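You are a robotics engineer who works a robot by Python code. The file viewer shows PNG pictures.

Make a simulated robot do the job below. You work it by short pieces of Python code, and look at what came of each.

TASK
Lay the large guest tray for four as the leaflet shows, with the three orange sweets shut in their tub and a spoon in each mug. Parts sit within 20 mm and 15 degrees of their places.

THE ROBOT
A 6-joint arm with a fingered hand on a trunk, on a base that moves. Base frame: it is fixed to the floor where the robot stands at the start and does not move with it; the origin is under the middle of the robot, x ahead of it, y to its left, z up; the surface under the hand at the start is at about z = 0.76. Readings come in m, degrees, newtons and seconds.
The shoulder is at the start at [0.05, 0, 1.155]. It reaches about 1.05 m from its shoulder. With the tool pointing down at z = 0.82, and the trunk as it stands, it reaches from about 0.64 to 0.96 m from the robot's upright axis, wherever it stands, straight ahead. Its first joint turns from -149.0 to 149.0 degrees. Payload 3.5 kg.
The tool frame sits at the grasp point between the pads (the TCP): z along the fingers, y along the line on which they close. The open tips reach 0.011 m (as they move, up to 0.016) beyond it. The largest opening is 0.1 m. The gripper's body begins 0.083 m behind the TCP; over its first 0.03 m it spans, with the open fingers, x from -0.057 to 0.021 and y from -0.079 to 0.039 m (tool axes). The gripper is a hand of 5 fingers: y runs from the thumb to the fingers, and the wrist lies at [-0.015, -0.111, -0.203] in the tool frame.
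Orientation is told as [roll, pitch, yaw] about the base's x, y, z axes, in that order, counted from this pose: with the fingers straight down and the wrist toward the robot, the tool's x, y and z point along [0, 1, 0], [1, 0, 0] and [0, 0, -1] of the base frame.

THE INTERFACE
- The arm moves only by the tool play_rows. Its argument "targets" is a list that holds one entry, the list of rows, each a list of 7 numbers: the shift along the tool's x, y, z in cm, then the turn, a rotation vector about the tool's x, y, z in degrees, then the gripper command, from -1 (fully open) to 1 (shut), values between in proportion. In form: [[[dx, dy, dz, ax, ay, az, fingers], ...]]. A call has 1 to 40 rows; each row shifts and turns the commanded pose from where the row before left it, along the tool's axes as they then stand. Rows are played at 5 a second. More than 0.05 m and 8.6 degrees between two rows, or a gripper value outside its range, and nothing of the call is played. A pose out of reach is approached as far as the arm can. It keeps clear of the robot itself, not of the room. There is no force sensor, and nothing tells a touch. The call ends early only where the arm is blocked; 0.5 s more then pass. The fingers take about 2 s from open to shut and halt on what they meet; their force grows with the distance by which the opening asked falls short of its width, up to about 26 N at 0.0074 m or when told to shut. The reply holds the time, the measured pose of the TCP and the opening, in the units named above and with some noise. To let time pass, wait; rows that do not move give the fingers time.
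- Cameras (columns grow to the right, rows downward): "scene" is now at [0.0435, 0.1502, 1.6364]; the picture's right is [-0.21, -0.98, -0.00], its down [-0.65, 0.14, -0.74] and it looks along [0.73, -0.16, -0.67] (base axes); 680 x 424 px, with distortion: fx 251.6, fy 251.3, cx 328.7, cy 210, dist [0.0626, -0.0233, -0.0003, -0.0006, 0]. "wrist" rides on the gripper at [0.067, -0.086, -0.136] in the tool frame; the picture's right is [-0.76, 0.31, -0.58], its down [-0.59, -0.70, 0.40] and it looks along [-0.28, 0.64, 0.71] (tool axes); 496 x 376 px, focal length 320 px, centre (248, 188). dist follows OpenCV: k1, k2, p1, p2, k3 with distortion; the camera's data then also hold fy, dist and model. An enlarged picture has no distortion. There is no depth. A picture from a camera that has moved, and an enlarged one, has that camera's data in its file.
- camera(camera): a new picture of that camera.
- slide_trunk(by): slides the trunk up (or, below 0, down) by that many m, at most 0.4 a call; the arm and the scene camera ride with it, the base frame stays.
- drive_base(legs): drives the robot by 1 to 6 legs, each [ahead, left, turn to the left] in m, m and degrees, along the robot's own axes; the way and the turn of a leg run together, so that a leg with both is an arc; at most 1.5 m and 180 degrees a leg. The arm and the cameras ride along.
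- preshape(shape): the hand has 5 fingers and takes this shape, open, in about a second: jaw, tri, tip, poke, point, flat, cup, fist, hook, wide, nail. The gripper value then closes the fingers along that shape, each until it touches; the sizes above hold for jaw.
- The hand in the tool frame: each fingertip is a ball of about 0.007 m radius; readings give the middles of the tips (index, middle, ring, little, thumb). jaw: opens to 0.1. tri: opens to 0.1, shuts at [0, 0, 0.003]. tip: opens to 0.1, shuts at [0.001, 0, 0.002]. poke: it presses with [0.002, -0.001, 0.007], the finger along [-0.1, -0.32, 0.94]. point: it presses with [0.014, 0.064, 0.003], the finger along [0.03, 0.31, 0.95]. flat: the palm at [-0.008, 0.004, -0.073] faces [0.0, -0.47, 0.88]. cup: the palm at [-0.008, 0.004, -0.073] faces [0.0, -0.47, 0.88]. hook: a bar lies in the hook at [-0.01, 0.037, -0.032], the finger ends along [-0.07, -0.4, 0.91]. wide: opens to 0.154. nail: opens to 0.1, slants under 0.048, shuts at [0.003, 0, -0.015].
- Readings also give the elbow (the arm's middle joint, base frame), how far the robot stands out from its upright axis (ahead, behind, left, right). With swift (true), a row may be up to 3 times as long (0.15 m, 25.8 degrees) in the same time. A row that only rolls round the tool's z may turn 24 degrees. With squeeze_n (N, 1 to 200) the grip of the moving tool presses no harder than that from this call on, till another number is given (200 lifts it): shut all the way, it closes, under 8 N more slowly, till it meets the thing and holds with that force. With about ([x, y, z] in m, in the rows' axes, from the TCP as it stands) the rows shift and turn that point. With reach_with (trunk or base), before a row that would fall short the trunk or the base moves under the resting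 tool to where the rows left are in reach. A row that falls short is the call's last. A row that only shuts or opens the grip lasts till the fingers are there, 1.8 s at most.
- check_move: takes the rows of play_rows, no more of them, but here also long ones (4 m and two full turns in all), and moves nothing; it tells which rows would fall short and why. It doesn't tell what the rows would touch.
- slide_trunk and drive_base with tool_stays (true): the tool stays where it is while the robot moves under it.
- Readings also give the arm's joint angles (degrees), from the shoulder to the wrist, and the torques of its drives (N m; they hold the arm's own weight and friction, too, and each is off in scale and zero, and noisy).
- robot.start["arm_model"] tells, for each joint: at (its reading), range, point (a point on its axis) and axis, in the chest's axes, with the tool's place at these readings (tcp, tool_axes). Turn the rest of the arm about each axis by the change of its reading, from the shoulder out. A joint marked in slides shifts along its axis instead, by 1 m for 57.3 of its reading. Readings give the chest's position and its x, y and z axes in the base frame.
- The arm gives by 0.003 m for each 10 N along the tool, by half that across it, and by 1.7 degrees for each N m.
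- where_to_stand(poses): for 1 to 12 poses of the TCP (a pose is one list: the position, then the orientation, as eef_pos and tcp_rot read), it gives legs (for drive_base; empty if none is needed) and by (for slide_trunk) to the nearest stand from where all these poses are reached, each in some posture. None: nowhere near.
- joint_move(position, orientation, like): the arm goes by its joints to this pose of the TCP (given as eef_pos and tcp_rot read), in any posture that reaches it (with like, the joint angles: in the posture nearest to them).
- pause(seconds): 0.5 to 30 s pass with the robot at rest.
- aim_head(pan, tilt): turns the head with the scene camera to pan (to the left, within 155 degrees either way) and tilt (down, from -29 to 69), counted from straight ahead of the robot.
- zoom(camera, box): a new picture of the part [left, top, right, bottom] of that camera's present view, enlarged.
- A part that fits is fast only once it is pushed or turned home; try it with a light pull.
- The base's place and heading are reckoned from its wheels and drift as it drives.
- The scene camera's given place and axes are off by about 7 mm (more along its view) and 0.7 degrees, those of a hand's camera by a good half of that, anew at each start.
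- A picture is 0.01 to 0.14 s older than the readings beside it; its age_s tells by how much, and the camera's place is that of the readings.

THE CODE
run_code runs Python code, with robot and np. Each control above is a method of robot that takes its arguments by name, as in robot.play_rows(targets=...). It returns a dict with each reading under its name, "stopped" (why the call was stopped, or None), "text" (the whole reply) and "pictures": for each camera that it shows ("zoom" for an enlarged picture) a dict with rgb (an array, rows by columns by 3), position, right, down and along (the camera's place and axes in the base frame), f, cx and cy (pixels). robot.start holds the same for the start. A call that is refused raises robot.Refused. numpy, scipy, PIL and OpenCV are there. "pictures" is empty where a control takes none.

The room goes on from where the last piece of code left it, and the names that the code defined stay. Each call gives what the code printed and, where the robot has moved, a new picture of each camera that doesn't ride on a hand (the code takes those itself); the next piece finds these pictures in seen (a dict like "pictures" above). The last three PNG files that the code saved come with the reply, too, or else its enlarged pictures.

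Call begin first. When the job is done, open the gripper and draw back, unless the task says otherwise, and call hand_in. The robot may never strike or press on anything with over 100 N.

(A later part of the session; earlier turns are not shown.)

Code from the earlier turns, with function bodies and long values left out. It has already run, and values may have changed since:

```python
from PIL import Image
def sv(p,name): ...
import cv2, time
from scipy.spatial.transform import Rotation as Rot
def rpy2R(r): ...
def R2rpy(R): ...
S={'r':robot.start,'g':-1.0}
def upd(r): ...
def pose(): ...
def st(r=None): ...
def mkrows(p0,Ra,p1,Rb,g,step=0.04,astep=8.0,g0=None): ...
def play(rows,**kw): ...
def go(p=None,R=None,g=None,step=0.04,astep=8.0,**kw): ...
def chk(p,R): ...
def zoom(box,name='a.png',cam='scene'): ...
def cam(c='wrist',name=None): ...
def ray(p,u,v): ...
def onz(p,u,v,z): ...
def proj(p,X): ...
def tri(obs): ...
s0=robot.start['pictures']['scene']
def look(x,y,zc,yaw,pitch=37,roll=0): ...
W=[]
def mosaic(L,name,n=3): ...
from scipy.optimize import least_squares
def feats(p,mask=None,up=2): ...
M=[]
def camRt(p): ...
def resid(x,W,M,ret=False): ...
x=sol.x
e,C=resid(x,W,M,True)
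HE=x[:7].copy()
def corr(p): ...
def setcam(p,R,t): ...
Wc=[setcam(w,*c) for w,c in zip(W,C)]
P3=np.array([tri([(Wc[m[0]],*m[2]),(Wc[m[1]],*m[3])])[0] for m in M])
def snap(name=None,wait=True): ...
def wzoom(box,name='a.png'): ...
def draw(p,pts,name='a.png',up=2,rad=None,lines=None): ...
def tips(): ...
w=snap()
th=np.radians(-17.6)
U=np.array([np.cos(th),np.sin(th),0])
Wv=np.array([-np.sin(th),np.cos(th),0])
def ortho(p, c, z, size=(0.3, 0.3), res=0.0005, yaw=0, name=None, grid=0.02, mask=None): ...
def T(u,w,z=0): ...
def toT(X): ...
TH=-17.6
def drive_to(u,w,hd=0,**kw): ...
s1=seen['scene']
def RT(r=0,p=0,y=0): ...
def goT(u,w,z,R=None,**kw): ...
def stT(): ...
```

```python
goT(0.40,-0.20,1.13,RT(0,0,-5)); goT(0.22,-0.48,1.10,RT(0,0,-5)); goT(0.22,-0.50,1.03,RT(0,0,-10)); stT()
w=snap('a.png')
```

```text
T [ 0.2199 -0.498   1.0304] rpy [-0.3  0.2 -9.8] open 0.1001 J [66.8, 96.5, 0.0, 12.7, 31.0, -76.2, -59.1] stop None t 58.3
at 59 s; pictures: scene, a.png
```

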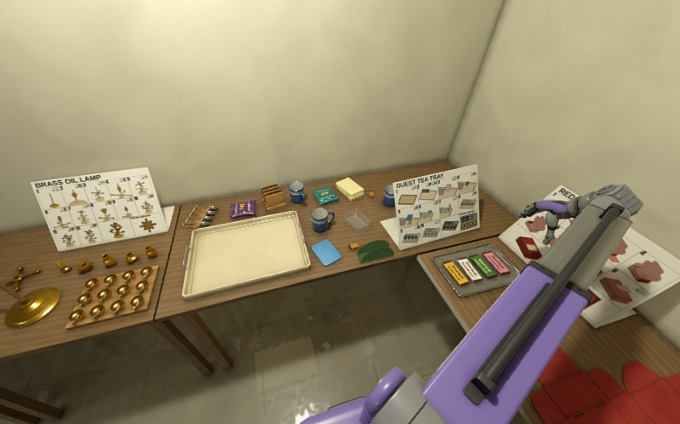

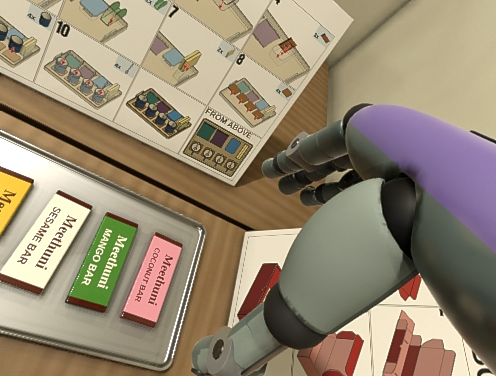

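```python
s2=seen['scene']
zp=wzoom([170,108,266,181],'a.png'); print(zp['rgb'].shape)
zq=wzoom([116,80,200,144],'b.png')
zr=zoom([170,190,420,305],'c.png')
```

```text
(376, 496, 3)
at 59 s; pictures: a.png, b.png, c.png
```

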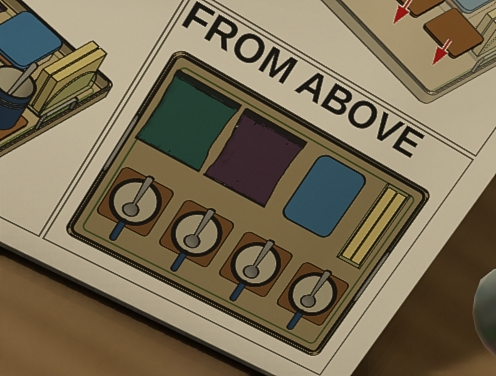

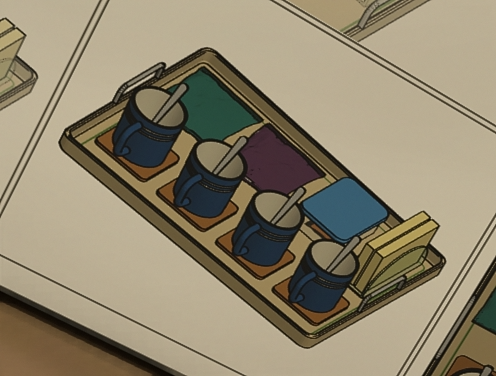

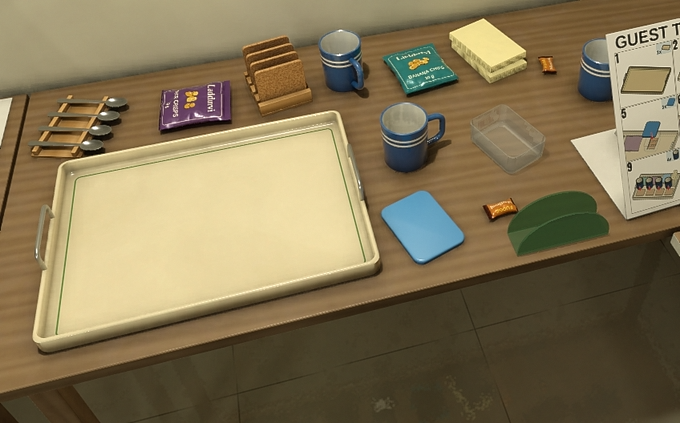

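```python
from scipy.ndimage import map_coordinates
def fitedge(img,a,b,half=6,mode='dark2light',n=40):
    g=img.astype(float); g=g.mean(2) if g.ndim==3 else g
    a=np.array(a,float);b=np.array(b,float);d=(b-a)/np.linalg.norm(b-a);nn=np.array([d[1],-d[0]])
    ss=np.arange(-half,half+.01,0.25);P=[]
    for t in np.linspace(0,1,n):
        c=a+(b-a)*t;q=c+ss[:,None]*nn
        v=np.mean([map_coordinates(g,[q[:,1]+k*d[1],q[:,0]+k*d[0]],order=1) for k in(-1,0,1)],0)
        if mode=='dark2light': s=np.gradient(v)
        elif mode=='light2dark': s=-np.gradient(v)
        elif mode=='min': s=-v
        elif mode=='max': s=v
        s=np.convolve(s-np.median(s),[1,2,3,2,1],'same');P.append(q[np.argmax(s)])
    P=np.array(P,np.float32);l=cv2.fitLine(P,cv2.DIST_L1,0,0.01,0.01).ravel()
    return np.cross([l[2],l[3],1],[l[2]+l[0],l[3]+l[1],1])
def isect(l,m): q=np.cross(l,m);return q[:2]/q[2]
c=np.array([(175,47),(433,192),(318,360),(62,232)],float)
Ls=[fitedge(zp['rgb'],c[i]+(c[(i+1)%4]-c[i])*.1,c[i]+(c[(i+1)%4]-c[i])*.9) for i in range(4)]
cc=np.array([isect(Ls[i-1],Ls[i]) for i in range(4)]);print(cc)
# real tray from scene camera
for z in (0.785,):
  for uv in [(57,166),(338,109),(382,271),(31,347)]: print(toT(onz(zr,*uv,z)))
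for uv in [(75,177),(332,126),(365,264),(55,335)]: print('green',toT(onz(zr,*uv,0.763)))
Hh=cv2.getPerspectiveTransform(cc.astype(np.float32),np.float32([[30,30],[30+940,30],[30+940,30+700],[30,30+700]]))
Image.fromarray(cv2.warpPerspective(zp['rgb'],Hh,(1000,760),flags=cv2.INTER_CUBIC)).save('a.png')
```

```text
[[176.5311  45.9046]
 [432.7325 192.7988]
 [315.7543 358.3169]
 [ 62.0754 231.4797]]
[0.765  0.6887 0.785 ]
[0.7841 0.2091 0.785 ]
[0.4177 0.2056 0.785 ]
[0.4216 0.6808 0.785 ]
green [0.754  0.6662 0.763 ]
green [0.7656 0.2252 0.763 ]
green [0.452  0.2254 0.763 ]
green [0.4477 0.6615 0.763 ]
at 59 s; pictures: a.png
```

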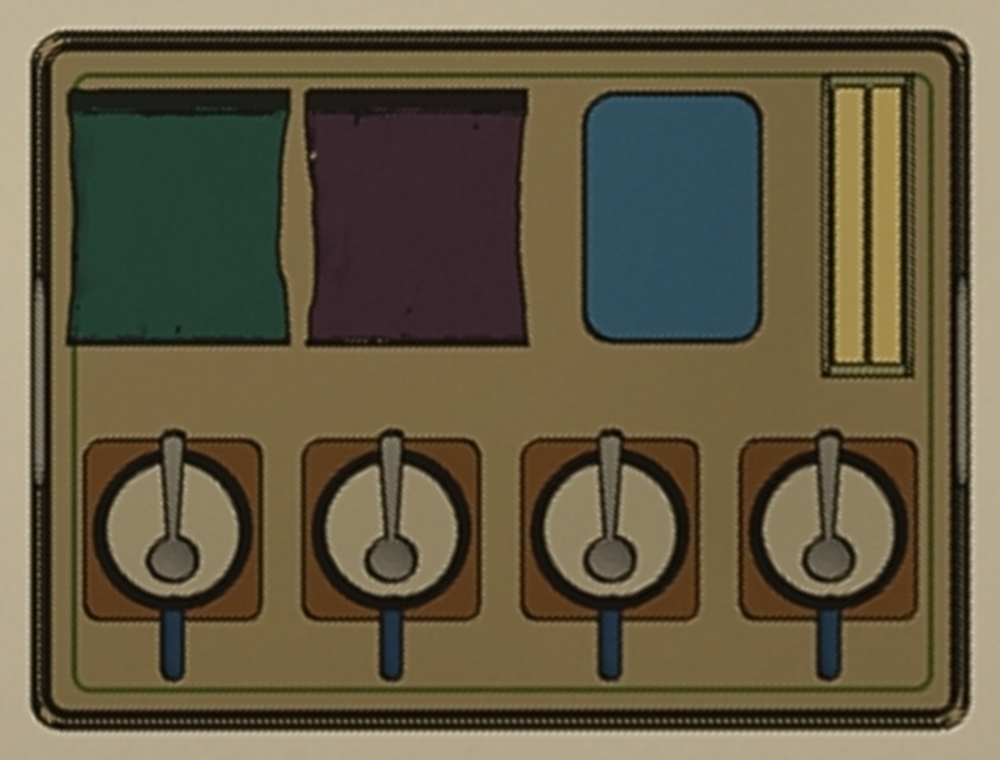

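```python
goT(0.22,-0.48,1.12,RT(0,0,-5)); goT(0.40,-0.20,1.13,RT(0,0,-5)); goT(0.50,0.15,1.12,RT(0,20,0)); stT()
drive_to(0.0,0.40)
def lookT(u,w,zc,yaw,pitch=37,roll=0,name=None):
    X=T(u,w); p,R=look(X[0],X[1],zc,yaw+TH,pitch,roll); r=go(p,R)
    if r['stopped'] or np.linalg.norm(pose()[0]-p)>0.01: print('short',u,w); stT()
    return snap(name)
A=[]
for a in [(0.60,0.30,1.22,-20,37),(0.62,0.52,1.22,-20,37),(0.80,0.58,1.16,-20,37),(0.82,0.40,1.16,-20,37),(0.80,0.22,1.16,-20,37),(0.78,0.05,1.16,-20,37)]:
    A.append(lookT(*a))
mosaic(A,'a.png')
```

```text
T [0.5    0.1478 1.1179] rpy [ 0.2 20.1 -0. ] open 0.1001 J [1.5, 106.9, 0.0, 10.3, 0.6, -90.0, -1.4] stop None t 65.9
base T [-0.0041  0.4058] 0.10000000000000142 None
short 0.78 0.05
T [0.7508 0.0709 1.0008] rpy [ -0.1  36.9 -20.2] open 0.1001 J [26.3, 95.3, 0.0, 19.3, -0.2, -95.1, -6.2] stop None t 81.4
at 82 s; pictures: scene, a.png
```

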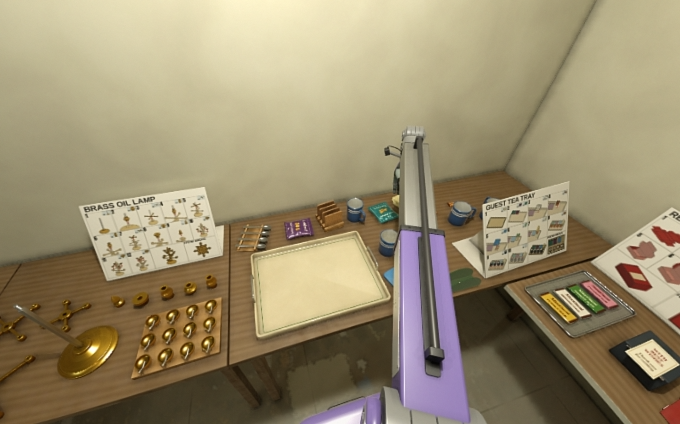

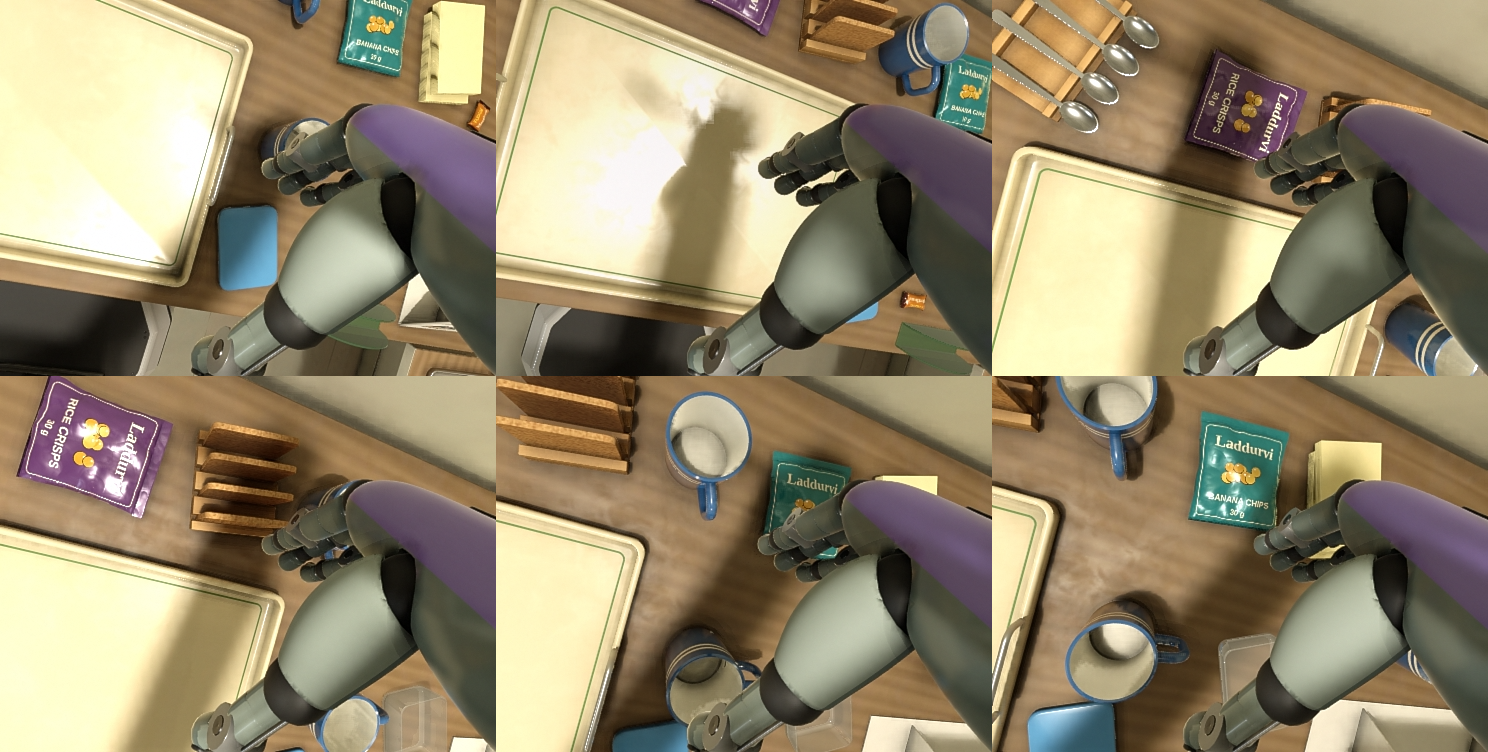

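```python
def rays(p,uv):
    uv=np.array(uv,float)
    if p.get('dist') is not None:
        K=np.array([[p['f'],0,p['cx']],[0,p.get('fy',p['f']),p['cy']],[0,0,1]])
        xy=cv2.undistortPoints(uv[:,None,:],K,np.array(p['dist'],float))[:,0]
    else: xy=(uv-[p['cx'],p['cy']])/p['f']
    return xy[:,:1]*p['right']+xy[:,1:]*p['down']+p['along']
def onzs(p,uv,z):
    d=rays(p,uv);o=p['position'];return o+d*((z-o[2])/d[:,2])[:,None]
TR=dict(u=0.605,w=0.445,a=0.0,du=0.155,dw=0.219,z=0.763)
def tray2T(a,b,z=0,t=None):
    t=t or TR;c,s=np.cos(np.radians(t['a'])),np.sin(np.radians(t['a']))
    return np.array([t['u']+c*a-s*b,t['w']+s*a+c*b,z])
def T2tray(X,t=None):
    t=t or TR;c,s=np.cos(np.radians(t['a'])),np.sin(np.radians(t['a']));X=np.array(X)
    du,dw=X[...,0]-t['u'],X[...,1]-t['w'];return np.stack([c*du+s*dw,-s*du+c*dw],-1)
def greenpts(p,tol=0.02):
    im=p['rgb'].astype(float);R_,G_,B_=im[...,0],im[...,1],im[...,2]
    bg=cv2.medianBlur(p['rgb'],11).astype(float)
    sc=(G_-R_)-(bg[...,1]-bg[...,0]); dark=bg[...,0]-R_
    m=(sc>7)&(dark>18)&(bg[...,0]>110)&(bg[...,1]>0.85*bg[...,0])&(bg[...,2]>0.5*bg[...,0])&(bg[...,2]<bg[...,1])
    vv,uu=np.nonzero(m);uv=np.c_[uu,vv].astype(float)
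    if not len(uv): return uv
    q=T2tray(toT(onzs(p,uv,TR['z'])))
    d=np.maximum(abs(q[:,0])-TR['du'],abs(q[:,1])-TR['dw'])
    return uv[abs(d)<tol]
def fittray(ps,free=('u','w','a'),tol=0.02,apply=True):
    G=[greenpts(p,tol) for p in ps]
    def res(x):
        t=dict(TR);t.update(zip(free,x));o=[]
        for p,g in zip(ps,G):
            if len(g):
                q=T2tray(toT(onzs(p,g,t['z'])),t);o.append(np.maximum(abs(q[:,0])-t['du'],abs(q[:,1])-t['dw']))
        return np.r_[np.concatenate(o),(x-x0)*np.array([1e-3 if k=='a' else 0.05 for k in free])]
    x0=np.array([TR[k] for k in free])
    s=least_squares(res,x0,loss='soft_l1',f_scale=0.003);s=least_squares(res,s.x,loss='cauchy',f_scale=0.001)
    t=dict(TR);t.update(zip(free,map(float,s.x)))
    cnt=np.zeros(4,int)
    for p,g in zip(ps,G):
        if len(g):
            q=T2tray(toT(onzs(p,g,t['z'])),t)
            cnt+=[(abs(q[:,0]-t['du'])<.002).sum(),(abs(q[:,0]+t['du'])<.002).sum(),(abs(q[:,1]-t['dw'])<.002).sum(),(abs(q[:,1]+t['dw'])<.002).sum()]
    print({k:round(v,4) for k,v in t.items()},'far/near/left/right',cnt,'med',round(float(np.median(abs(s.fun))),5))
    if apply: TR.update(t)
    return t
fittray(A,('u','w','a','du','dw','z'))
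for a in A: fittray([a],apply=False)
def orthoT(p,u,w,z,size=(0.2,0.2),res=0.0004,name=None,grid=0.02):
    im=ortho(p,T(u,w)[:2],z,size,res,TH).copy();nh,nw=im.shape[:2]
    if grid:
        ov=im.copy()
        for k in np.arange(np.ceil((u-size[0]/2)/grid),(u+size[0]/2)/grid):
            i=int(round(nh/2-(k*grid-u)/res));cv2.line(ov,(0,i),(nw,i),(0,255,255),1);cv2.putText(im,'%.2f'%(k*grid),(0,i-2),0,0.38,(255,0,0),1);cv2.putText(ov,'%.2f'%(k*grid),(0,i-2),0,0.38,(255,0,0),1)
        for k in np.arange(np.ceil((w-size[1]/2)/grid),(w+size[1]/2)/grid):
            j=int(round(nw/2-(k*grid-w)/res));cv2.line(ov,(j,0),(j,nh),(0,255,255),1);cv2.putText(im,'%.2f'%(k*grid),(j-14,10),0,0.38,(255,0,0),1);cv2.putText(ov,'%.2f'%(k*grid),(j-14,10),0,0.38,(255,0,0),1)
        im=cv2.addWeighted(im,0.7,ov,0.3,0)
    if name: Image.fromarray(im).save(name)
    return im
mosaic([orthoT(A[2],0.9,0.47,0.772),orthoT(A[3],0.9,0.47,0.772),orthoT(A[5],0.89,0.02,0.772),orthoT(A[0],0.89,0.02,0.772)],'a.png',2)
```

```text
{'u': 0.5984, 'w': 0.4589, 'a': 1.545, 'du': 0.1539, 'dw': 0.2191, 'z': 0.7681} far/near/left/right [2549  701 1132 1222] med 0.0007
{'u': 0.5988, 'w': 0.4588, 'a': 1.5293, 'du': 0.1539, 'dw': 0.2191, 'z': 0.7681} far/near/left/right [317 242   0 189] med 0.00061
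{'u': 0.5985, 'w': 0.4586, 'a': 1.5564, 'du': 0.1539, 'dw': 0.2191, 'z': 0.7681} far/near/left/right [600 459 586   1] med 0.00069
{'u': 0.5984, 'w': 0.4595, 'a': 1.4931, 'du': 0.1539, 'dw': 0.2191, 'z': 0.7681} far/near/left/right [591   0 575   6] med 0.00079
{'u': 0.5978, 'w': 0.4593, 'a': 1.5057, 'du': 0.1539, 'dw': 0.2191, 'z': 0.7681} far/near/left/right [603   0   0 190] med 0.00068
{'u': 0.5991, 'w': 0.4591, 'a': 1.4605, 'du': 0.1539, 'dw': 0.2191, 'z': 0.7681} far/near/left/right [341   0   0 508] med 0.00069
{'u': 0.5995, 'w': 0.459, 'a': 1.1812, 'du': 0.1539, 'dw': 0.2191, 'z': 0.7681} far/near/left/right [116   0   0 333] med 0.00073
at 82 s; pictures: a.png
```

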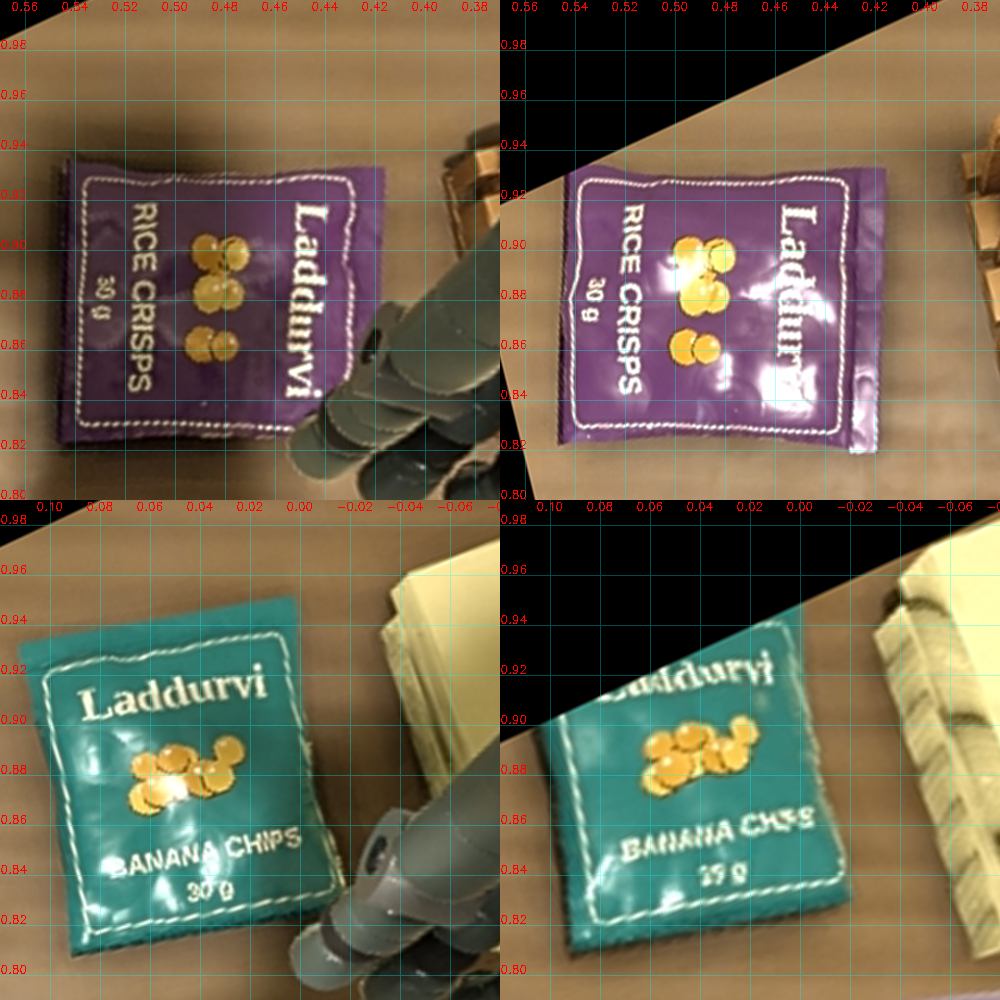

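```python
PLAN=dict(teal=(0.0825,0.166),purple=(0.0825,0.044),tub=(0.0825,-0.087),holder=(0.078,-0.187),c1=(-0.0737,0.169),c2=(-0.0737,0.0568),c3=(-0.0737,-0.0548),c4=(-0.0737,-0.167))
goT(0.75,0.35,1.0,RT(0,0,0)); stT()
def grip(g,**kw):
    return play([[0,0,0,0,0,0,float(g)]],**kw)
def shape(s):
    upd(robot.preshape(shape=s)); S['g']=-1.0
FT={}
for sh in ('wide','jaw','tri','tip','nail'):
    shape(sh); FT[sh]=[]
    print(sh)
    for g in (-1,-0.7,-0.4,0,0.4,0.7,0.9,1):
        r=grip(g); FT[sh].append((g,r['opening'],np.array(r['fingertips'])))
        print(g,r['opening'],np.round(np.array(r['fingertips'])*1000).astype(int).tolist())
    grip(-1)
```

```text
T [0.7511 0.3496 1.0035] rpy [-0.1 -0.3 -0. ] open 0.1001 J [6.9, 94.9, 0.0, 6.8, 4.9, -57.9, -8.2] stop None t 84.0
wide
-1 0.1538 [[6, 82, -20], [-11, 84, -16], [-28, 83, -18], [-46, 75, -42], [0, -85, -14]]
-0.7 0.132 [[6, 68, -10], [-11, 71, -6], [-28, 73, -10], [-44, 66, -32], [0, -67, 0]]
-0.4 0.1077 [[5, 59, -2], [-11, 60, 3], [-27, 61, -2], [-43, 57, -22], [0, -62, 1]]
0 0.0722 [[6, 45, 3], [-11, 45, 3], [-27, 47, 0], [-43, 47, -17], [0, -45, 2]]
0.4 0.0429 [[5, 28, 4], [-10, 30, 4], [-27, 31, 1], [-43, 32, -12], [0, -27, 3]]
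0.7 0.0213 [[6, 20, 4], [-11, 19, 4], [-27, 19, 0], [-43, 21, -11], [0, -18, 2]]
0.9 0.0062 [[6, 11, 3], [-11, 12, 4], [-27, 11, 0], [-43, 14, -11], [0, -11, 4]]
1 0.0003 [[6, 7, 2], [-11, 4, 4], [-27, 4, 0], [-42, 5, -12], [0, -5, 3]]
jaw
-1 0.1001 [[6, 56, 0], [-12, 57, 4], [-28, 57, 0], [-43, 53, -22], [-1, -58, 3]]
-0.7 0.0854 [[6, 49, 2], [-12, 49, 4], [-27, 50, 0], [-44, 49, -18], [-1, -51, 3]]
-0.4 0.0688 [[6, 41, 3], [-10, 42, 4], [-27, 43, -1], [-43, 44, -16], [0, -43, 3]]
0 0.0492 [[6, 32, 4], [-12, 31, 4], [-27, 33, -1], [-42, 34, -13], [0, -33, 4]]
0.4 0.0312 [[6, 21, 4], [-11, 22, 4], [-27, 23, 0], [-43, 23, -11], [0, -23, 4]]
0.7 0.0148 [[6, 13, 3], [-11, 13, 3], [-26, 16, 1], [-43, 17, -10], [1, -9, 1]]
0.9 0.0072 [[6, 12, 3], [-11, 10, 3], [-28, 11, 1], [-43, 11, -11], [-1, -10, 3]]
1 0.0001 [[6, 6, 2], [-10, 4, 4], [-28, 3, 1], [-43, 6, -12], [0, -2, 2]]
tri
-1 0.1 [[9, 55, 0], [-8, 57, 4], [-23, -17, -40], [-33, -16, -48], [0, -58, 3]]
-0.7 0.0852 [[8, 50, 2], [-9, 50, 3], [-23, -17, -40], [-32, -16, -50], [0, -51, 3]]
-0.4 0.0695 [[8, 42, 5], [-9, 42, 3], [-23, -17, -40], [-32, -16, -50], [0, -43, 3]]
0 0.0498 [[9, 31, 4], [-8, 33, 4], [-23, -17, -40], [-33, -16, -48], [-1, -33, 3]]
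0.4 0.0299 [[9, 22, 5], [-9, 22, 4], [-23, -16, -40], [-33, -16, -49], [0, -23, 3]]
0.7 0.0131 [[8, 13, 4], [-8, 12, 3], [-24, -17, -41], [-33, -16, -50], [0, -11, 3]]
0.9 0.0101 [[8, 7, 2], [-8, 6, 2], [-25, -17, -43], [-33, -16, -51], [2, -4, 0]]
1 0.0002 [[9, 8, 2], [-9, 4, 4], [-24, -16, -41], [-33, -16, -49], [0, -5, 4]]
tip
-1 0.0987 [[2, 56, 0], [-10, -11, -32], [-24, -16, -41], [-34, -15, -48], [0, -58, 3]]
-0.7 0.091 [[1, 48, 1], [-9, -12, -31], [-22, -16, -41], [-34, -16, -49], [0, -49, 3]]
-0.4 0.0707 [[0, 42, 3], [-9, -12, -31], [-22, -16, -42], [-33, -16, -49], [1, -43, 3]]
0 0.0498 [[1, 31, 4], [-8, -11, -32], [-22, -16, -42], [-33, -16, -48], [0, -32, 3]]
0.4 0.0271 [[0, 22, 4], [-8, -13, -33], [-22, -16, -42], [-33, -16, -49], [0, -22, 2]]
0.7 0.0084 [[3, 5, 2], [-9, -14, -34], [-23, -17, -44], [-34, -17, -51], [1, -7, 0]]
0.9 0.0 [[2, 4, 0], [-9, -11, -33], [-23, -18, -44], [-32, -17, -53], [0, -6, 1]]
1 0.0122 [[2, 7, 1], [-9, -11, -31], [-24, -16, -40], [-33, -16, -49], [2, -8, 4]]
nail
-1 0.0995 [[0, 56, 0], [-9, -12, -32], [-24, -17, -42], [-33, -15, -49], [0, -58, 3]]
-0.7 0.0795 [[0, 49, 1], [-10, -10, -33], [-24, -17, -42], [-33, -16, -49], [0, -51, 3]]
-0.4 0.0707 [[0, 42, 2], [-10, -10, -33], [-23, -17, -41], [-33, -16, -49], [0, -43, 2]]
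0 0.0506 [[1, 31, -11], [-9, -12, -33], [-24, -17, -42], [-33, -16, -49], [0, -30, -12]]
0.4 0.0292 [[1, 22, -12], [-9, -12, -32], [-24, -17, -41], [-33, -16, -49], [3, -23, -15]]
0.7 0.0139 [[3, 14, -14], [-10, -11, -32], [-23, -15, -41], [-32, -15, -49], [3, -16, -15]]
0.9 0.0038 [[5, 10, -15], [-10, -11, -33], [-23, -16, -41], [-33, -16, -50], [3, -10, -15]]
1 0.0003 [[5, 5, -16], [-9, -10, -32], [-23, -16, -41], [-33, -17, -48], [2, -6, -14]]
at 146 s; pictures: scene
```

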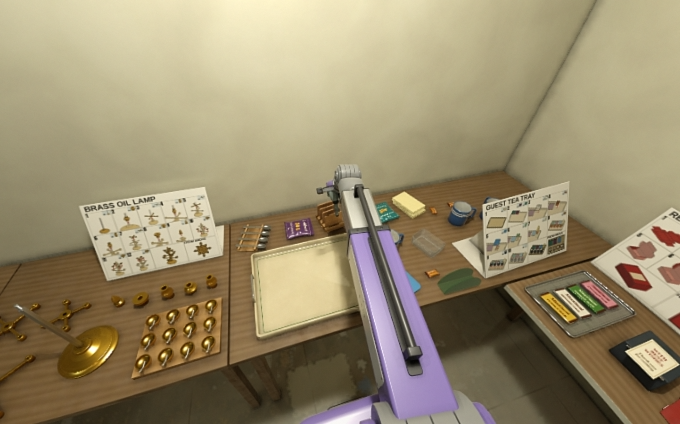

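```python
shape('wide')
goT(0.76,0.43,0.90,RT(0,-12,0)); stT()
b1=snap('a.png')
def wz(p,X,half=45,name='a.png'):
    u,v=proj(p,X)[0]; h=half*376/496
    u=np.clip(u,half,496-half);v=np.clip(v,h,376-h)
    return wzoom([u-half,v-h,u+half,v+h],name)
b1z=wz(b1,T(0.88,0.48,0.775),100,'b.png')
```

```text
T [0.761  0.43   0.9002] rpy [  0.  -12.1   0.2] open 0.1526 J [-0.9, 82.0, 0.0, 5.0, -1.3, -32.9, 1.7] stop None t 149.0
at 149 s; pictures: scene, a.png, b.png
```

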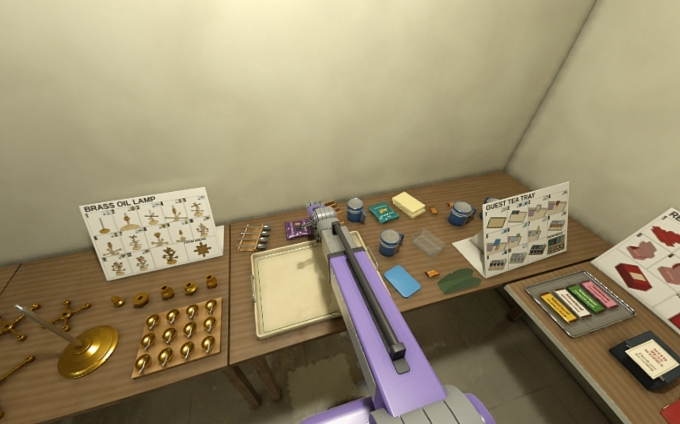

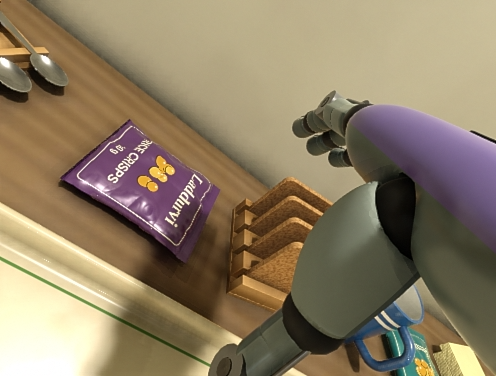

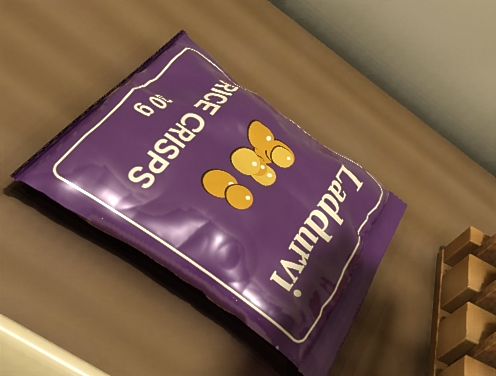

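```python
def hp(im,s=8):
    g=cv2.cvtColor(im,cv2.COLOR_RGB2GRAY).astype(np.float32);g=np.log(g+10);return cv2.GaussianBlur(g,(0,0),1)-cv2.GaussianBlur(g,(0,0),s)
def sweep(p,q,u,w,size=(0.03,0.03),zs=np.arange(0.75,0.81,0.001),s=8):
    sc=[]
    for z in zs:
        a=hp(ortho(p,T(u,w)[:2],z,size,0.0005,TH),s);b=hp(ortho(q,T(u,w)[:2],z,size,0.0005,TH),s)
        sc.append(np.corrcoef(a.ravel(),b.ravel())[0,1])
    i=int(np.nanargmax(sc));return round(float(zs[i]),4),round(sc[i],2)
for n,(u,w) in dict(mid=(0.88,0.48),nearedge=(0.828,0.49),bot=(0.88,0.535),corner=(0.826,0.54),top=(0.88,0.425)).items():
    print(n,sweep(b1z,A[2],u,w,(0.02,0.02)),sweep(b1z,A[3],u,w,(0.02,0.02)))
print('table',sweep(b1,A[2],0.97,0.55,(0.05,0.05),s=15),sweep(b1,A[2],0.84,0.575,(0.05,0.03),s=15),sweep(b1,A[3],0.965,0.44,(0.04,0.05),s=15))
print(toT(tri([(b1,227,292),(A[3],191,529-376)])[0]),toT(tri([(b1,60,178),(A[3],17,476-376),(A[2],1185-992,139)])[0]))
print(toT(tri([(W_:=Wc[0],279,206),(Wc[0],279,206)])[0]) if 0 else '')
for i,j,uv in [(1,6,0)]: pass
print('table2',sweep(Wc[3],Wc[4],0.75,0.0,(0.06,0.06),s=15),sweep(Wc[2],Wc[6],0.76,-0.08,(0.05,0.05),s=15),sweep(Wc[1],Wc[2],0.76,-0.14,(0.05,0.05),s=15))
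```

```text
mid (0.788, np.float64(0.57)) (0.789, np.float64(0.83))
nearedge (0.775, np.float64(0.55)) (0.772, np.float64(0.42))
bot (0.772, np.float64(0.4)) (0.785, np.float64(0.67))
corner (0.774, np.float64(0.16)) (0.78, np.float64(0.4))
top (0.763, np.float64(0.76)) (0.783, np.float64(0.6))
table (0.768, np.float64(0.36)) (0.792, np.float64(0.41)) (0.785, np.float64(0.2))
[0.8256 0.3621 0.7628] [0.8234 0.5458 0.7735]

table2 (0.75, np.float64(0.46)) (0.805, np.float64(0.17)) (0.757, np.float64(0.68))
at 149 s; pictures: none, as the robot has not moved
```

```python
ZT=0.7625
def goTa(u,w,z,R=None,tol=0.0015,**kw):
    r=goT(u,w,z,R,**kw)
    if r['stopped']: return r
    if np.linalg.norm(pose()[0]-T(u,w,z))>tol:
        kw.pop('step',None); r=goT(u,w,z,R,**kw)
    return r
goT(0.878,0.484,0.90,RT(0,0,-1),g=-0.72); goTa(0.878,0.484,0.83,RT(0,0,-1)); stT()
w=snap(); draw(w,[t-[0,0,0.056] for t in tips()],'a.png')
```

```text
T [0.877  0.4831 0.8294] rpy [-0.1 -0.2 -1. ] open 0.1311 J [-5.1, 80.5, 0.0, 14.3, -5.6, -43.5, 9.0] stop None t 152.2
at 153 s; pictures: scene, a.png
```

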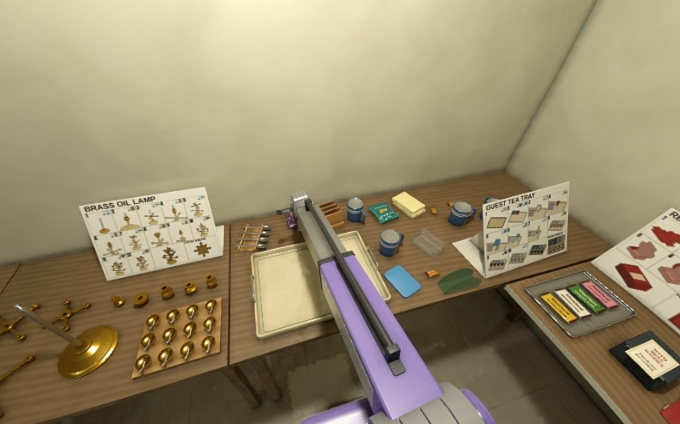

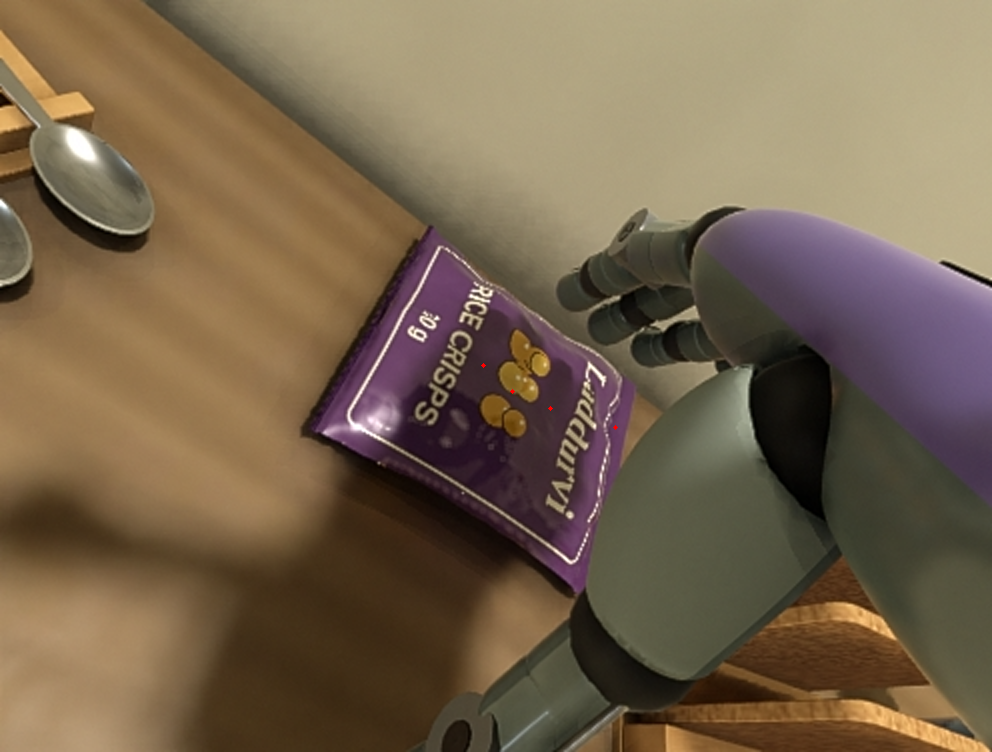

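```python
for uv in [(431,228),(313,432),(578,592),(635,390)]: print(toT(onz(w,uv[0]/2,uv[1]/2,0.774)))
print(toT(tips()), toT(w['position']))
orthoT(w,0.9,0.47,0.774,name='a.png');
```

```text
[1.0028 0.5315 0.774 ]
[0.8893 0.5285 0.774 ]
[0.894  0.4113 0.774 ]
[1.0055 0.4047 0.774 ]
[[0.9485 0.4878 0.8399]
 [0.9501 0.4707 0.8366]
 [0.9516 0.4538 0.8405]
 [0.9439 0.4365 0.8623]
 [0.8018 0.4843 0.8338]] [0.7875 0.5549 0.9626]
at 153 s; pictures: a.png
```

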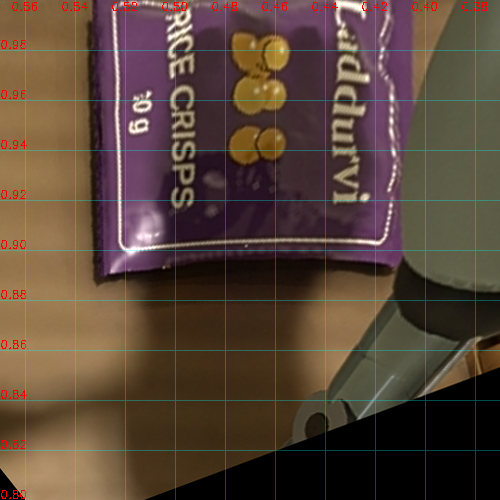

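```python
print(S['r']['text'])
w2=snap()
mosaic([orthoT(q,0.9,0.5,0.774,(0.3,0.4),0.0008,grid=0.05) for q in (A[2],b1,w,w2)],'a.png',2)
zz=zoom([230,195,370,270],'b.png')
```

```text
time: 152.7
eef_pos: [0.9821, 0.1952, 0.8292]
tcp_rot: [-0.1, -0.2, -18.6]
opening: 0.1311
shape: wide
fingertips: [[0.006, 0.0713, -0.0105], [-0.0111, 0.0732, -0.0071], [-0.0279, 0.075, -0.011], [-0.0454, 0.0677, -0.0328], [0.0, -0.0753, -0.0049]]
joint angles: [-5.1, 80.5, 0.0, 14.4, -5.6, -43.5, 9.0]
joint torques: [-1.77, 17.71, -1.07, -6.49, -0.4, 0.86, -0.08]
elbow: [0.7724, 0.2406, 1.053]
trunk travel left (down, up): [-0.65, 0.06]
robot x, y, heading: [0.1186, 0.3879, -17.5]
stands out: [0.963, 0.344, 0.31, 0.312]
chest position: [0.121, 0.387, 1.1552]
chest axes: [[0.9537, -0.3007, -0.0012], [0.3007, 0.9537, -0.0008], [0.0014, 0.0004, 1.0]]
head pan, tilt: [-15.1, 41.9]
at 153 s; pictures: scene, a.png, b.png
```

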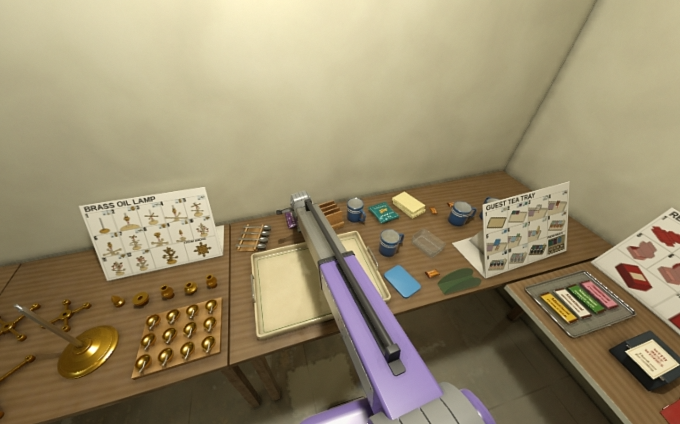

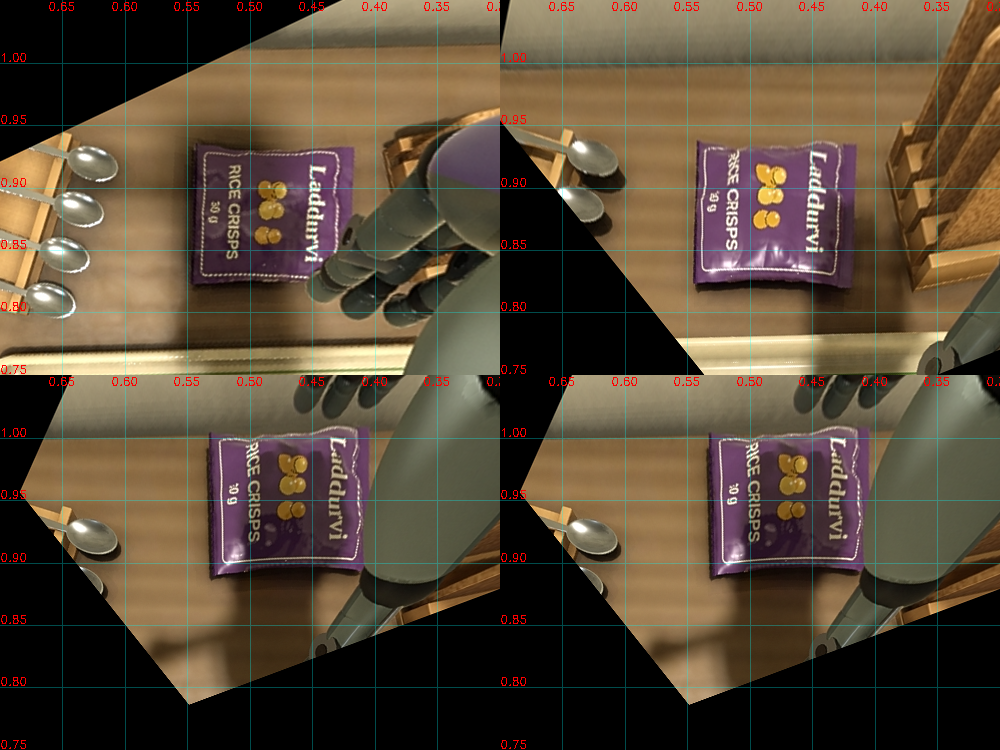

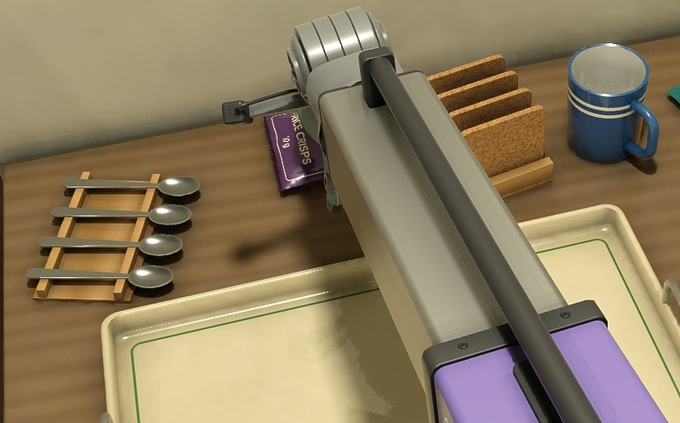

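```python
goT(0.86,0.484,0.93,RT(0,10,-1))
w3=snap()
B=[w3]
goT(0.80,0.62,0.98,RT(0,5,0)); B.append(snap())
goT(0.83,0.40,0.98,RT(0,5,10)); B.append(snap())
mosaic(B,'a.png')
def vplane(p,u,w0,w1,z0,z1,res=0.002):
    ww,zz=np.meshgrid(np.arange(w1,w0,-res),np.arange(z1,z0,-res))
    X=U*u+ww[...,None]*Wv+zz[...,None]*np.array([0,0,1.])
    uv=proj(p,X.reshape(-1,3)).reshape(*ww.shape,2).astype(np.float32)
    return cv2.remap(p['rgb'],uv[...,0],uv[...,1],cv2.INTER_CUBIC)
ims=[vplane(q,1.04,0.2,0.7,0.7,1.0) for q in (A[2],b1,w,*B)]
mosaic([np.clip((i.astype(float)-np.median(i[i>0]))*4+128,0,255).astype(np.uint8) for i in ims],'b.png')
```

```text
at 159 s; pictures: scene, a.png, b.png
```

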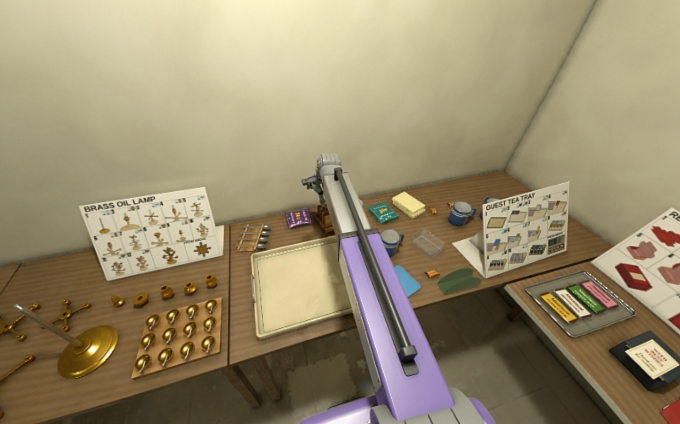

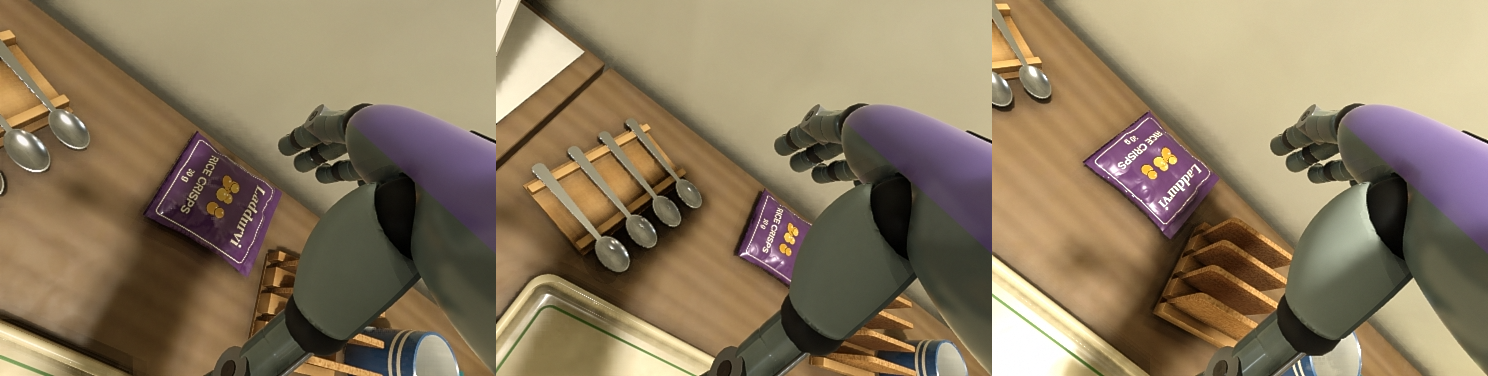

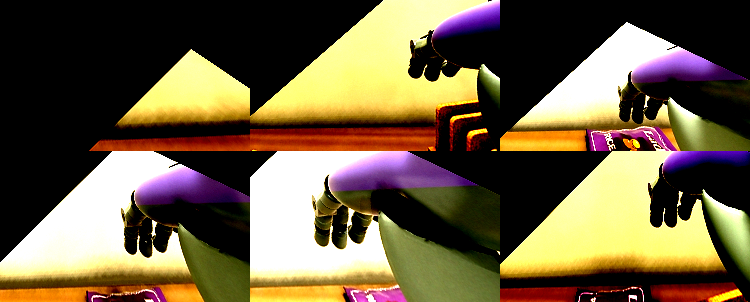

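```python
goT(0.75,0.30,1.05,RT(0,10,0)); goT(0.60,-0.02,1.10,RT(0,10,-30))
def szoomT(pts,name=None,margin=8,ref=None):
    s=ref or cam('scene');uv=proj(s,[T(*q) for q in pts])
    b=[max(0,uv[:,0].min()-margin),max(0,uv[:,1].min()-margin),min(680,uv[:,0].max()+margin),min(424,uv[:,1].max()+margin)]
    p=robot.zoom(camera='scene',box=[int(a) for a in b])['pictures']['zoom']
    if name: sv(p,name)
    return p
def traypts(): return [tray2T(a,b,0.77) for a in(-.175,.175) for b in(-.24,.24)]
SC=[]
for pan,tilt in [(-15,42),(30,42),(-35,55),(5,69),(5,30),(45,60)]:
    upd(robot.aim_head(pan=pan,tilt=tilt)); SC.append(szoomT(traypts()))
    fittray([SC[-1]],apply=False)
upd(robot.aim_head(pan=-10,tilt=48))
SE=np.zeros(6)
def scorr(p,x=None):
    x=SE if x is None else x
    R,t=camRt(p);return setcam(p,R@Rot.from_rotvec(x[:3]).as_matrix(),t+R@x[3:])
G=[greenpts(p,0.03)[::3] for p in SC]
def res(x):
    o=[]
    for p,g in zip(SC,G):
        q=T2tray(toT(onzs(scorr(p,x),g,TR['z'])));r=np.maximum(abs(q[:,0])-TR['du'],abs(q[:,1])-TR['dw'])/0.0015
        o.append(np.sign(r)*np.sqrt(np.log1p(r*r))*0.15)
    return np.r_[np.concatenate(o),x[:3]/0.012,x[3:]/0.007]
s=least_squares(res,np.zeros(6),x_scale=1e-3);SE=s.x;print(np.degrees(SE[:3]),SE[3:])
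for p in SC: fittray([scorr(p)],apply=False)
```

```text
{'u': 0.599, 'w': 0.4524, 'a': 1.4611, 'du': 0.1539, 'dw': 0.2191, 'z': 0.7681} far/near/left/right [ 650 1270  572  312] med 0.00092
{'u': 0.6015, 'w': 0.4595, 'a': 1.3269, 'du': 0.1539, 'dw': 0.2191, 'z': 0.7681} far/near/left/right [396 960 296 529] med 0.00084
{'u': 0.5937, 'w': 0.4508, 'a': 1.5738, 'du': 0.1539, 'dw': 0.2191, 'z': 0.7681} far/near/left/right [362 734 494  28] med 0.00119
{'u': 0.5967, 'w': 0.4556, 'a': 1.6698, 'du': 0.1539, 'dw': 0.2191, 'z': 0.7681} far/near/left/right [1088 1533  745  707] med 0.00081
{'u': 0.6026, 'w': 0.4558, 'a': 1.2977, 'du': 0.1539, 'dw': 0.2191, 'z': 0.7681} far/near/left/right [ 734 1769  694  739] med 0.00077
{'u': 0.5997, 'w': 0.4603, 'a': 1.44, 'du': 0.1539, 'dw': 0.2191, 'z': 0.7681} far/near/left/right [368 662 249 424] med 0.00084
[-0.3716 -0.3794  0.1098] [ 0.0024 -0.0074 -0.0071]
{'u': 0.5983, 'w': 0.4586, 'a': 1.4599, 'du': 0.1539, 'dw': 0.2191, 'z': 0.7681} far/near/left/right [ 570 1250  658  498] med 0.00077
{'u': 0.5986, 'w': 0.4597, 'a': 1.52, 'du': 0.1539, 'dw': 0.2191, 'z': 0.7681} far/near/left/right [393 951 330 548] med 0.0008
{'u': 0.598, 'w': 0.4577, 'a': 1.4541, 'du': 0.1539, 'dw': 0.2191, 'z': 0.7681} far/near/left/right [506 805 517 325] med 0.00075
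{'u': 0.5983, 'w': 0.4589, 'a': 1.5096, 'du': 0.1539, 'dw': 0.2191, 'z': 0.7681} far/near/left/right [1096 1535  866  867] med 0.00072
{'u': 0.598, 'w': 0.459, 'a': 1.4724, 'du': 0.1539, 'dw': 0.2191, 'z': 0.7681} far/near/left/right [ 642 1770  768  811] med 0.00075
{'u': 0.5987, 'w': 0.4606, 'a': 1.5676, 'du': 0.1539, 'dw': 0.2191, 'z': 0.7681} far/near/left/right [402 686 290 469] med 0.00075
at 174 s; pictures: scene, 196_zoom.png, 199_zoom.png, 202_zoom.png
```

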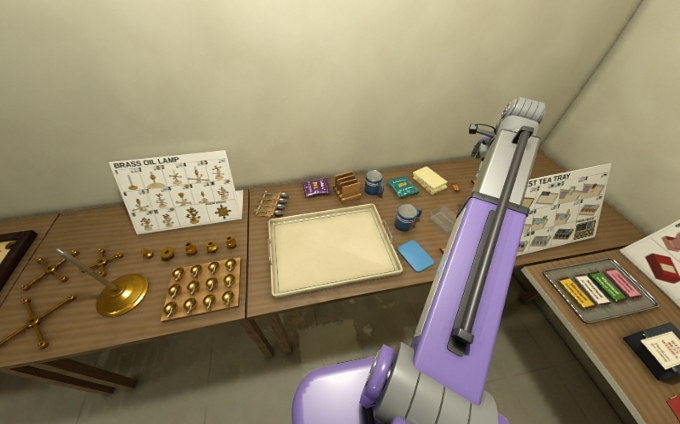

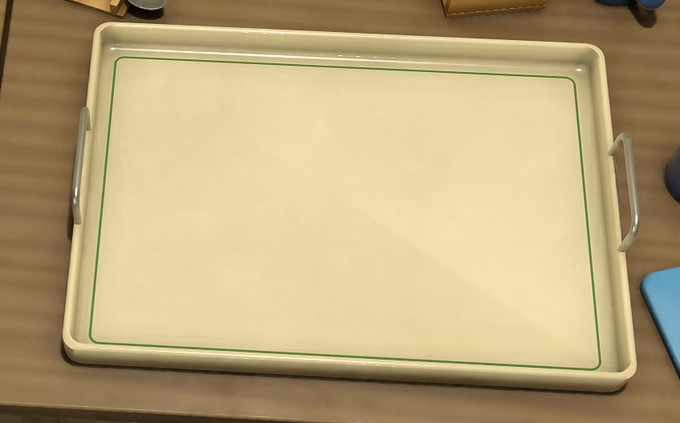

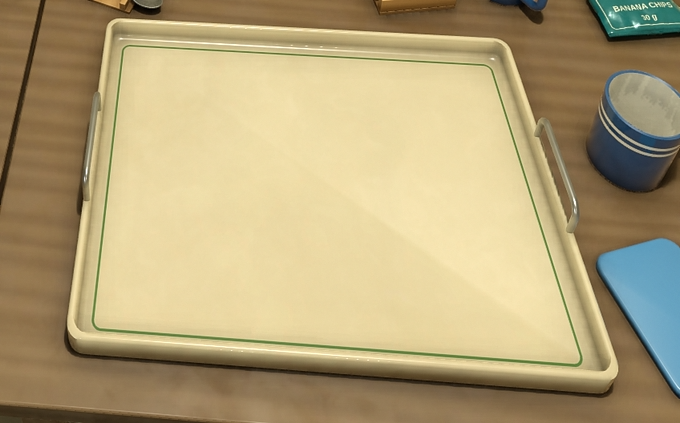

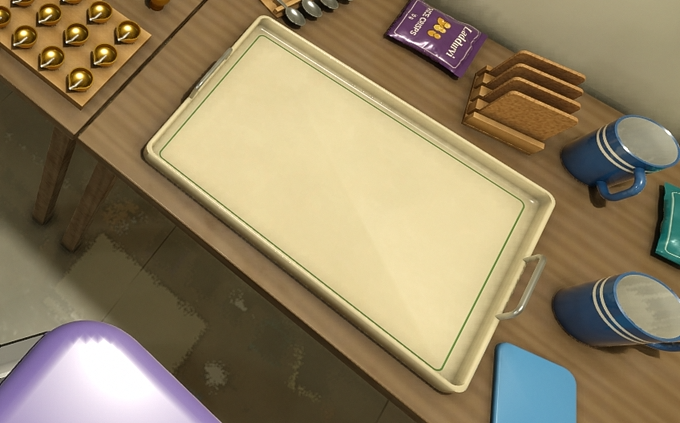

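```python
s3=scorr(seen['scene'])
sav=dict(TR)
def relocal(p):
    # express an older picture in the present frame through the tray
    t=fittray([p],tol=0.035,apply=False)
    da=np.radians(TR['a']-t['a']);Rz=Rot.from_rotvec([0,0,da]).as_matrix()
    R,o=camRt(p);return setcam(p,Rz@R,Rz@(o-T(t['u'],t['w']))+T(TR['u'],TR['w']))
s0r=relocal(scorr(s0));s2r=relocal(scorr(s2))
A_=[];b_=[]
for p,a,b in [(s0r,(575,180),(670,57)),(s2r,(462,130),(503,10)),(s3,(570,110),(635,10))]:
    l=fitedge(cv2.GaussianBlur(p['rgb'],(0,0),1),a,b,half=10,mode='min')
    pts=[]
    for v in (a[1],b[1]): pts.append((-(l[1]*v+l[2])/l[0],v))
    d=toT(rays(p,pts));az=np.arctan2(d[:,1],d[:,0]);print(pts,np.degrees(az));az=az.mean();o=toT(p['position'])
    n=np.array([-np.sin(az),np.cos(az)]);A_.append(n);b_.append(n@o[:2])
print(np.linalg.lstsq(np.array(A_),np.array(b_),rcond=None)[:2])
for uv in [(245,189),(460,158),(58,212),(248,318),(500,262)]: print(toT(onz(s3,*uv,ZT)))
zs=scorr(szoomT([(0.8,0.3,0.76),(1.05,0.8,0.76)],'a.png'))
orthoT(zs,0.92,0.47,0.774,(0.24,0.24),name='b.png');
```

```text
{'u': 0.5968, 'w': 0.4294, 'a': -10.0323, 'du': 0.1539, 'dw': 0.2191, 'z': 0.7681} far/near/left/right [0 0 0 2] med 8e-05
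Traceback (most recent call last):
  File "code28", line 8, in <module>
    s0r=relocal(scorr(s0));s2r=relocal(scorr(s2))
                               ~~~~~~~^^^^^^^^^^^
  File "code28", line 5, in relocal
    t=fittray([p],tol=0.035,apply=False)
  File "code19", line 36, in fittray
    s=least_squares(res,x0,loss='soft_l1',f_scale=0.003);s=least_squares(res,s.x,loss='cauchy',f_scale=0.001)
  File "code19", line 34, in res
    return np.r_[np.concatenate(o),(x-x0)*np.array([1e-3 if k=='a' else 0.05 for k in free])]
                 ~~~~~~~~~~~~~~^^^
ValueError: need at least one array to concatenate
at 174 s; pictures: none, as the robot has not moved
```

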